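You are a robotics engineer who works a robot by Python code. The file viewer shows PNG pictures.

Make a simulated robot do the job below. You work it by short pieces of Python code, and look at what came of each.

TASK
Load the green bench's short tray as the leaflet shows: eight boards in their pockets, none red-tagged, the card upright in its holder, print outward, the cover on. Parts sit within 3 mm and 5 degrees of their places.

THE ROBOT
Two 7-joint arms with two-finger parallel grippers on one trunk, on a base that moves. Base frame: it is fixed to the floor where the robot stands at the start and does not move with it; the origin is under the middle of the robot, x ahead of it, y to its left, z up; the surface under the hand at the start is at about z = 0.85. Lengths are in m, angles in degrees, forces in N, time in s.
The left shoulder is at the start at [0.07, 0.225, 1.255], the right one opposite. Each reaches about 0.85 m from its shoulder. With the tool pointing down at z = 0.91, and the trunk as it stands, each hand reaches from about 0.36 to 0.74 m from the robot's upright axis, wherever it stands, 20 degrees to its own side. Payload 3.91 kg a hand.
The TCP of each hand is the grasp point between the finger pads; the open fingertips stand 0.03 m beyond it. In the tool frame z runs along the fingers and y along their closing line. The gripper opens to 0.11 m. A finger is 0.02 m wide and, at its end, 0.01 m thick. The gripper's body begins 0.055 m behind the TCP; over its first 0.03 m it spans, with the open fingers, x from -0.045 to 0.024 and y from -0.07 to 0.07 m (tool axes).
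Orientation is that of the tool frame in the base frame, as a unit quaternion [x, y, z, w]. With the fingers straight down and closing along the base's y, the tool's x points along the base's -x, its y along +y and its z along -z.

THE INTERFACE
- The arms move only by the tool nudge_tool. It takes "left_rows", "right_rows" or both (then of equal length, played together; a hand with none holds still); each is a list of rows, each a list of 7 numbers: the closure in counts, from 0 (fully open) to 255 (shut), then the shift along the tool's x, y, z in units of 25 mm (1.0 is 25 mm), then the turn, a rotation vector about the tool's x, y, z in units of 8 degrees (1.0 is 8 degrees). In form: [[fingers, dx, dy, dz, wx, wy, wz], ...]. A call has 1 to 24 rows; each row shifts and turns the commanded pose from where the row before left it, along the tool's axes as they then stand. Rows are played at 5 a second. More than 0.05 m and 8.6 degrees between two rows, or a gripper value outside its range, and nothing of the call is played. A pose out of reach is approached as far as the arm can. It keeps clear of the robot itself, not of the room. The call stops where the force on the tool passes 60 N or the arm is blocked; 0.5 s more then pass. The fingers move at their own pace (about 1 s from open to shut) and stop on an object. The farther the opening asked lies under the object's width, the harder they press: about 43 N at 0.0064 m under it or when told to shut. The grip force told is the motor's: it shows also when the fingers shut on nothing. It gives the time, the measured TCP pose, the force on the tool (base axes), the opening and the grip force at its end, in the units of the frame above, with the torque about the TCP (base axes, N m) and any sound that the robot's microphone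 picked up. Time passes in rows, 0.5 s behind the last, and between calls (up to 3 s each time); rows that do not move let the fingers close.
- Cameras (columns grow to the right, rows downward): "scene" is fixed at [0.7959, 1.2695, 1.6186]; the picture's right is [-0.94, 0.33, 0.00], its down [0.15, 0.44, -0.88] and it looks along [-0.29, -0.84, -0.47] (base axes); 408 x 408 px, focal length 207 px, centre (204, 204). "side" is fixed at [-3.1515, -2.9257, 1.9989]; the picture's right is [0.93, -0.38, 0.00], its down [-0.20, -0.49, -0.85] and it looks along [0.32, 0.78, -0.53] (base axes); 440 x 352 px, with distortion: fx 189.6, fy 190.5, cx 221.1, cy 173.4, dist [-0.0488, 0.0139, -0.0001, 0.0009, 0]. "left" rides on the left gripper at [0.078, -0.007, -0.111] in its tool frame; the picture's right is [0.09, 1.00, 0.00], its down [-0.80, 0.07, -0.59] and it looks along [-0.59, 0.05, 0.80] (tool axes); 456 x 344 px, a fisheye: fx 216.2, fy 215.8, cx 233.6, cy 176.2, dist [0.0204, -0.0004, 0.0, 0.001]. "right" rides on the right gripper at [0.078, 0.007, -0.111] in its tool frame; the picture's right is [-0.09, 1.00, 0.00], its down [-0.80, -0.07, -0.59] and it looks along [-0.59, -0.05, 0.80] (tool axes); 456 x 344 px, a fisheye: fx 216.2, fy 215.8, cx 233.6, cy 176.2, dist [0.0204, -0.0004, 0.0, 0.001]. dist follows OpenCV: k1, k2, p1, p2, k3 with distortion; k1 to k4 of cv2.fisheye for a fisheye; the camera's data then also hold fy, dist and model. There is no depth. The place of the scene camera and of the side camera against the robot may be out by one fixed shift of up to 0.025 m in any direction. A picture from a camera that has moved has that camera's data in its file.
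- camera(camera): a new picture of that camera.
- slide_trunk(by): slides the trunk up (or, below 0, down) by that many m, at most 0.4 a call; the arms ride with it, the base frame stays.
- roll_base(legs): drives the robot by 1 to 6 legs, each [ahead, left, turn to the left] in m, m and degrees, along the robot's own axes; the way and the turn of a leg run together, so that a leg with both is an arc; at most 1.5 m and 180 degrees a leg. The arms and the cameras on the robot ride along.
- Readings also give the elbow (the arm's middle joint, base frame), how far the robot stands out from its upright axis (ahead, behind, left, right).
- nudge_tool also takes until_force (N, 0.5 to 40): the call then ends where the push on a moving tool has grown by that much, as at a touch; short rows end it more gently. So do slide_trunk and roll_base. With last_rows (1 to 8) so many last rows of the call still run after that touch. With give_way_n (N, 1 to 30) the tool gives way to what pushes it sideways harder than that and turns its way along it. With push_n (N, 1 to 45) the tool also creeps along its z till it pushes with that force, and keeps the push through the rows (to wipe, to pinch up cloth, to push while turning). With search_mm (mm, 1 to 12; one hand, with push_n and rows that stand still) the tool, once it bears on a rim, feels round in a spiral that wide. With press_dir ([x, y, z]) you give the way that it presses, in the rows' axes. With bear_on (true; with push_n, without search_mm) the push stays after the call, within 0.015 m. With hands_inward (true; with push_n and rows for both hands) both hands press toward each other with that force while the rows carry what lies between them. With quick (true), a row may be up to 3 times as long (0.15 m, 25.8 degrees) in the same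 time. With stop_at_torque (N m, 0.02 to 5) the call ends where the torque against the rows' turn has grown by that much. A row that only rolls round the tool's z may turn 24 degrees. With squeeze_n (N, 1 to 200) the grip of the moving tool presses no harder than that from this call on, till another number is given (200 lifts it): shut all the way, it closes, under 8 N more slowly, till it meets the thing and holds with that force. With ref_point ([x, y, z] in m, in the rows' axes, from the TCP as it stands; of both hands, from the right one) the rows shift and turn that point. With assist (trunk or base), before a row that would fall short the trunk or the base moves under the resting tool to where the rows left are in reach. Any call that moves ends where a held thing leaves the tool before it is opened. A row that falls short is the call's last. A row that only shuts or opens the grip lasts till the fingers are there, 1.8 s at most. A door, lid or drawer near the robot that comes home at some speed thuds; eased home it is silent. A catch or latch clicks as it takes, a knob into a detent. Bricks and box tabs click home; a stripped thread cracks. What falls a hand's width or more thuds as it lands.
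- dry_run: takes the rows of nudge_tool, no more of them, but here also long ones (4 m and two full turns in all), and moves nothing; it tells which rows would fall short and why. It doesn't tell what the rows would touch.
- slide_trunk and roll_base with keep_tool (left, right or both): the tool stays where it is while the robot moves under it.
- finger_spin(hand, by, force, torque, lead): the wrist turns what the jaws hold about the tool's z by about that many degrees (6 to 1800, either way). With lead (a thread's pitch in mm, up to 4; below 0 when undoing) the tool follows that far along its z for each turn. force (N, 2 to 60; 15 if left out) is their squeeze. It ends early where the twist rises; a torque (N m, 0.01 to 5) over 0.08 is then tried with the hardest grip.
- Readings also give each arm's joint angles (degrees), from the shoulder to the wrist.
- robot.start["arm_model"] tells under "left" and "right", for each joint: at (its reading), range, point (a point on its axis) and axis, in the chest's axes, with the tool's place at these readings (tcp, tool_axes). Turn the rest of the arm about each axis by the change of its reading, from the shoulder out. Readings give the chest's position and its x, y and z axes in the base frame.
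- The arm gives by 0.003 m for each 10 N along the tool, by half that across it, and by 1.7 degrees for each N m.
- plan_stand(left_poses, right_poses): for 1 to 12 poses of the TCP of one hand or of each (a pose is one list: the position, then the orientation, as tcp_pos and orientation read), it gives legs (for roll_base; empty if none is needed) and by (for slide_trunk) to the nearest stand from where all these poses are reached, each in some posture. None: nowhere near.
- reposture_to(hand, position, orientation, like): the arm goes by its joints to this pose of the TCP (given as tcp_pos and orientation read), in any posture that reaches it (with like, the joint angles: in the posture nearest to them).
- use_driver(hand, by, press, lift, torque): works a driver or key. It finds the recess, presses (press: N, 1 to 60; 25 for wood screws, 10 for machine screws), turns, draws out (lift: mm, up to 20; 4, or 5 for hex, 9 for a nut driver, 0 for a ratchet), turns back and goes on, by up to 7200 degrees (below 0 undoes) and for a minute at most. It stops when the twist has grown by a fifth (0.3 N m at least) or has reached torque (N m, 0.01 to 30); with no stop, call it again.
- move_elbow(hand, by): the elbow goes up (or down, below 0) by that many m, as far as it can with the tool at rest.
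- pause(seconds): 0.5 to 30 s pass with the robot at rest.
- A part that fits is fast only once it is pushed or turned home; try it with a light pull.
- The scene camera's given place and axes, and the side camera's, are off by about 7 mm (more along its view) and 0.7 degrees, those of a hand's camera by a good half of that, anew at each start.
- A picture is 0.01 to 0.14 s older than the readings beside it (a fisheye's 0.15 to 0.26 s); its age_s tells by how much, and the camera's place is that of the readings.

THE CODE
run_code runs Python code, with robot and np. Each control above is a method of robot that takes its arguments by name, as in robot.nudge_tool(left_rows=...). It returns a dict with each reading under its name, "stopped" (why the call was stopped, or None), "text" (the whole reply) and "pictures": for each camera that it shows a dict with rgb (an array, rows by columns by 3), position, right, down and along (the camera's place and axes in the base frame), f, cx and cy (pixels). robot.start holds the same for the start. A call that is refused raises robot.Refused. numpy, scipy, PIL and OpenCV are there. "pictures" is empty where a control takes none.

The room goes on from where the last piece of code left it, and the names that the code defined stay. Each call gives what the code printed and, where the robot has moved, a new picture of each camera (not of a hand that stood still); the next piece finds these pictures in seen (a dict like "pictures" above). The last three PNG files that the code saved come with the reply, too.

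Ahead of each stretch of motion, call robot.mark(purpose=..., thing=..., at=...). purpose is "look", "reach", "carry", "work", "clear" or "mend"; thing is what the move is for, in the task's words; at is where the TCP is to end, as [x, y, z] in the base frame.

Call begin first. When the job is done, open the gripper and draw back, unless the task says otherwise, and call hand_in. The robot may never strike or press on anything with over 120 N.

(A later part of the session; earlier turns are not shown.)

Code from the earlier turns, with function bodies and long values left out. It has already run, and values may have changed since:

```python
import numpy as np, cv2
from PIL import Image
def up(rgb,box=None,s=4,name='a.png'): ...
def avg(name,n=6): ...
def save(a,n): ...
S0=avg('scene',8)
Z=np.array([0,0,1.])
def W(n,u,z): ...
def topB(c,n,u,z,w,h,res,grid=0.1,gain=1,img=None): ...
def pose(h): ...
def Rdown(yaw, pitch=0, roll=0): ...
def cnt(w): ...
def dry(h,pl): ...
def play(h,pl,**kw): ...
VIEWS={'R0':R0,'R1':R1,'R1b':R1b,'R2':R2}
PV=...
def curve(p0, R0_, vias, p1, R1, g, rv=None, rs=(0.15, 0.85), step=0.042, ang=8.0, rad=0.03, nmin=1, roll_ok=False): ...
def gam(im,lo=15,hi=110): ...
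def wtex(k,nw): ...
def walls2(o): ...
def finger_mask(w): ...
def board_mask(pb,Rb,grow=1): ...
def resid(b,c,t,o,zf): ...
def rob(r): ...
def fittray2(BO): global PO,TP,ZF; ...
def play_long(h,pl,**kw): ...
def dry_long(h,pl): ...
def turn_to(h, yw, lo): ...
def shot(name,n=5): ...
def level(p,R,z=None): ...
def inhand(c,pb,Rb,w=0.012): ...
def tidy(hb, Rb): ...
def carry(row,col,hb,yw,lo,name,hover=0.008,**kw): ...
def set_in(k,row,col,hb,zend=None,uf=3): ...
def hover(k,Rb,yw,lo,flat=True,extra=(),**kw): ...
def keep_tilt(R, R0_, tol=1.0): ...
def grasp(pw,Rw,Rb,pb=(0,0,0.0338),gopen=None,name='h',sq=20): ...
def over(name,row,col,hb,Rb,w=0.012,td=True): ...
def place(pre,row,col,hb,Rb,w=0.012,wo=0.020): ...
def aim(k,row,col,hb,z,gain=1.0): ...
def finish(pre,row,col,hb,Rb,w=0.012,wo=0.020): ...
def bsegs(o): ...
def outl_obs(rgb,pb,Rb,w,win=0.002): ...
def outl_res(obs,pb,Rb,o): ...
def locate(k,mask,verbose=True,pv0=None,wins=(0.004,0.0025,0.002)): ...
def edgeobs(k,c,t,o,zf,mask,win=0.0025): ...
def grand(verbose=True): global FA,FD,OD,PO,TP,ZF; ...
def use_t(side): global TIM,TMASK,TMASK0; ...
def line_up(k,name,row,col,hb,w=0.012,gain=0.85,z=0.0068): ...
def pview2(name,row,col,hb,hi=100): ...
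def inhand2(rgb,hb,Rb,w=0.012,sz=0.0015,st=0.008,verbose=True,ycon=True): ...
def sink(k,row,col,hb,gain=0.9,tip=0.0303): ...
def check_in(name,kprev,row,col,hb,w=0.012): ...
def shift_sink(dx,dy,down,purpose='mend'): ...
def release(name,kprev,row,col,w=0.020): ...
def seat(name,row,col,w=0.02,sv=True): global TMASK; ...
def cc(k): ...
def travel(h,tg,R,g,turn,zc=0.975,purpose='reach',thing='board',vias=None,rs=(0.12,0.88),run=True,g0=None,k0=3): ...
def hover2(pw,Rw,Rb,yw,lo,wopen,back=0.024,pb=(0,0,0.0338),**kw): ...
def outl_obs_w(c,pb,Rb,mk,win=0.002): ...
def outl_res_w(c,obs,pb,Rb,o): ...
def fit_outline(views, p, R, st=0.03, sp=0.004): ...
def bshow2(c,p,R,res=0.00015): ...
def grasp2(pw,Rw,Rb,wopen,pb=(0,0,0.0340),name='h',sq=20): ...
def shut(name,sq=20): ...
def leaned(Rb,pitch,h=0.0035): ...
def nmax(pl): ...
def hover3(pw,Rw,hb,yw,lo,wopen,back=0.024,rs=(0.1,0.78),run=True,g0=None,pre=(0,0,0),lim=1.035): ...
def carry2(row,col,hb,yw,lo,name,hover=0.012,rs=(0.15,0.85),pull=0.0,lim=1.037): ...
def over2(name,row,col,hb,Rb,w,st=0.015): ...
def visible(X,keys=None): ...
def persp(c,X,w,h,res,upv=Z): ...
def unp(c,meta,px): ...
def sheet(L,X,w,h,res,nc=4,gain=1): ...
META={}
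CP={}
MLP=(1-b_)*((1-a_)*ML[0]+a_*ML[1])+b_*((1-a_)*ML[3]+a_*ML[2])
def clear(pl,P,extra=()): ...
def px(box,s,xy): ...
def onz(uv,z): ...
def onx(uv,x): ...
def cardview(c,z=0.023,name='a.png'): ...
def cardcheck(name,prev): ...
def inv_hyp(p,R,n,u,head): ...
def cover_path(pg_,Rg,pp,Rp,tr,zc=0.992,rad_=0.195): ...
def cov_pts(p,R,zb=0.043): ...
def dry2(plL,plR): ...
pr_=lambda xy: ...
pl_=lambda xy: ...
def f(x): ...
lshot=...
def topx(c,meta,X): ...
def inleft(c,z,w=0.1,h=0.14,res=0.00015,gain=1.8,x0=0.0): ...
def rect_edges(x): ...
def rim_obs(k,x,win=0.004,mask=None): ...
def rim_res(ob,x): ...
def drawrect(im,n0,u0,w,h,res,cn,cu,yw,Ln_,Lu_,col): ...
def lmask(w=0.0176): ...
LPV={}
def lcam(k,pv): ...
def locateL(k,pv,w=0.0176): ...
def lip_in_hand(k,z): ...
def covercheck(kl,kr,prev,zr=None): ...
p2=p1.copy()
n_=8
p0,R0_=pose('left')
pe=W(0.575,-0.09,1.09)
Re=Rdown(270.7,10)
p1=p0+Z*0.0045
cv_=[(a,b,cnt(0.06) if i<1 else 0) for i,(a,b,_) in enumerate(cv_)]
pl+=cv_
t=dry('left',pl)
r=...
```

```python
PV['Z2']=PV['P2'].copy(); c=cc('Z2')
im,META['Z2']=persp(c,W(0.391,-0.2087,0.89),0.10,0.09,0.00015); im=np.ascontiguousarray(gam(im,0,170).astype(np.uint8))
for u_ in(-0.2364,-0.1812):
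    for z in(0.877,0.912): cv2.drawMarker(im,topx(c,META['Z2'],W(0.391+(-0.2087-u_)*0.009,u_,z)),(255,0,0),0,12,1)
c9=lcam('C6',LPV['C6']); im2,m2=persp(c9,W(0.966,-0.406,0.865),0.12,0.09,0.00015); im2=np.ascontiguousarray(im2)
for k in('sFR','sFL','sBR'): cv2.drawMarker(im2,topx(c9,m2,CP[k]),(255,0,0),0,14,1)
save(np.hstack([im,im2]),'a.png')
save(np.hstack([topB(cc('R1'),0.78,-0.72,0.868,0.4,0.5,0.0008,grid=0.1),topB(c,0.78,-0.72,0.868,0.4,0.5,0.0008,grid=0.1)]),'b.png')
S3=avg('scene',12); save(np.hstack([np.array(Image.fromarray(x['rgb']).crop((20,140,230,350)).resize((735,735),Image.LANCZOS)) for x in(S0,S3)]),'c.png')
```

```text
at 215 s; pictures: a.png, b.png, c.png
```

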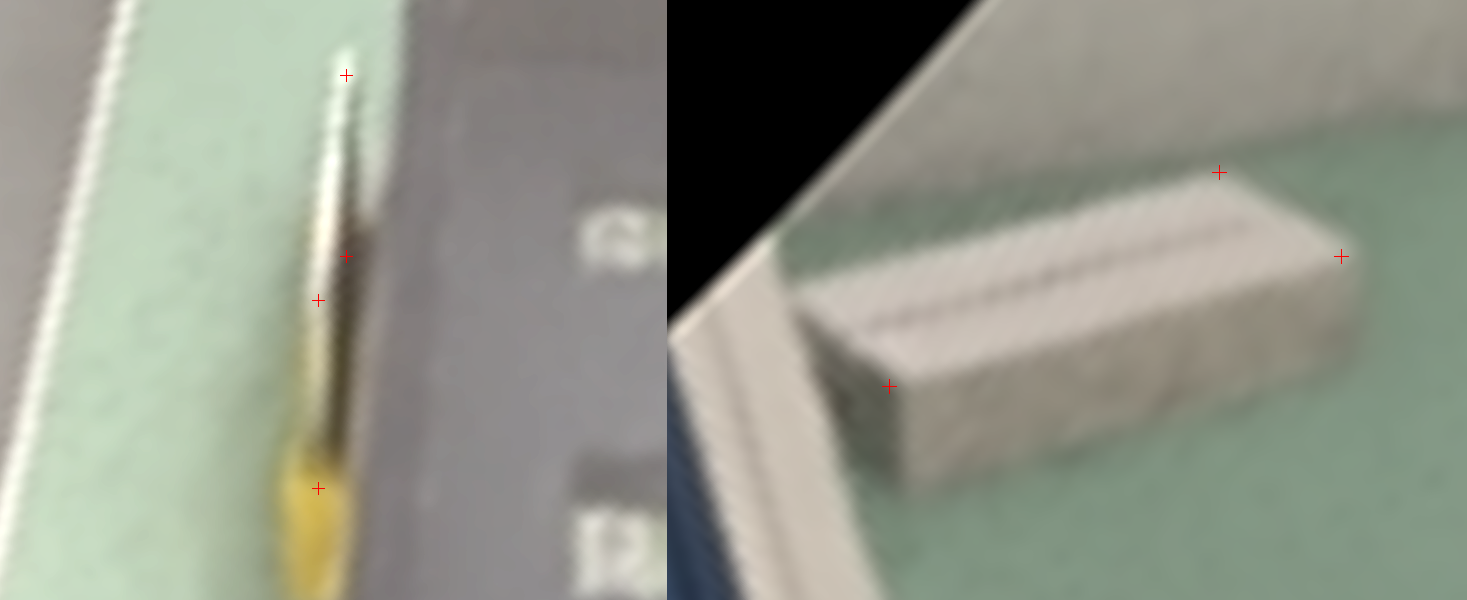

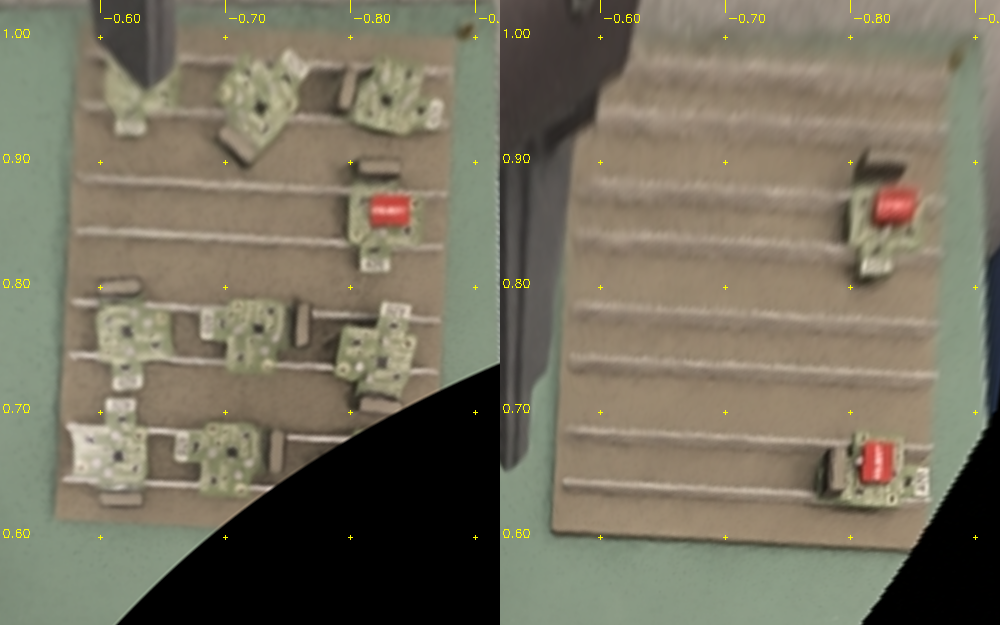

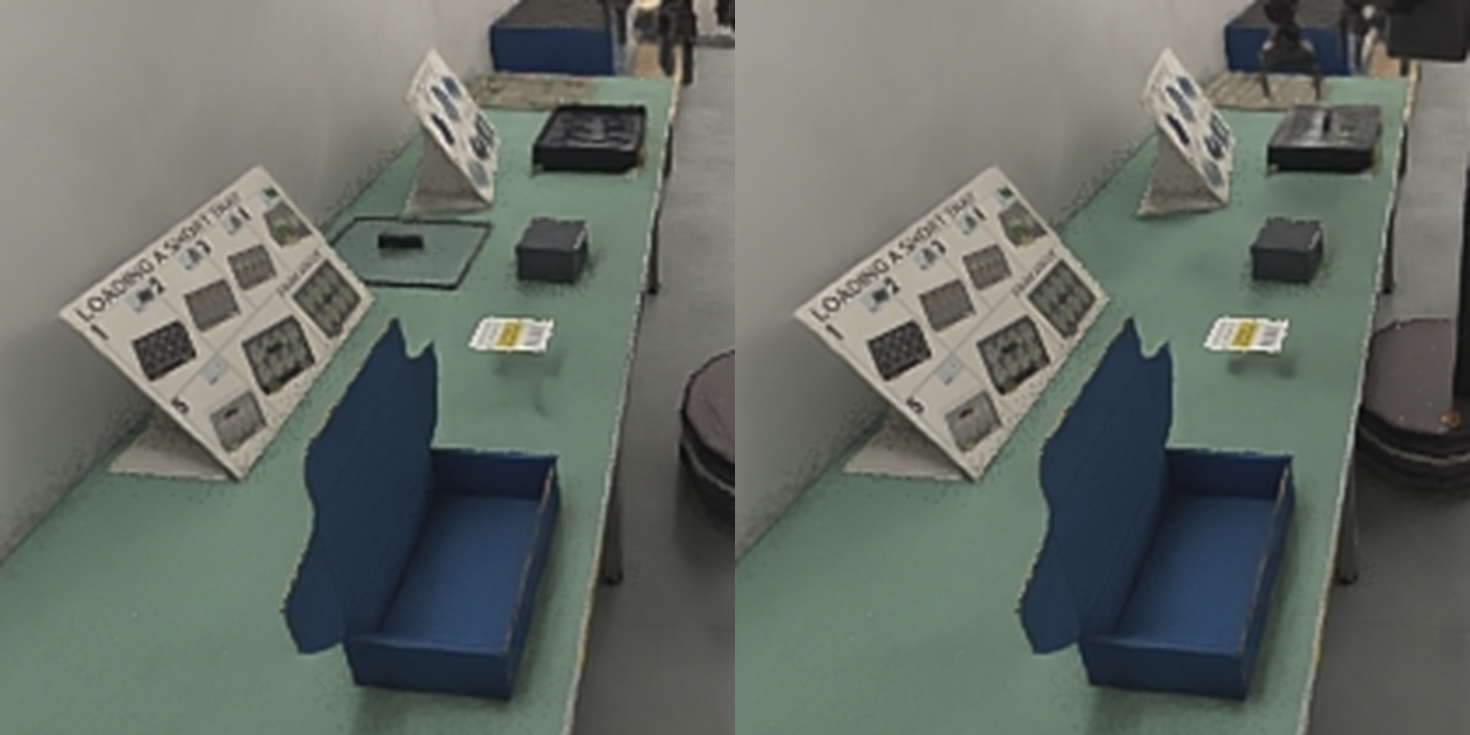

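Request:
hand_in()

```text
Handed in.
```

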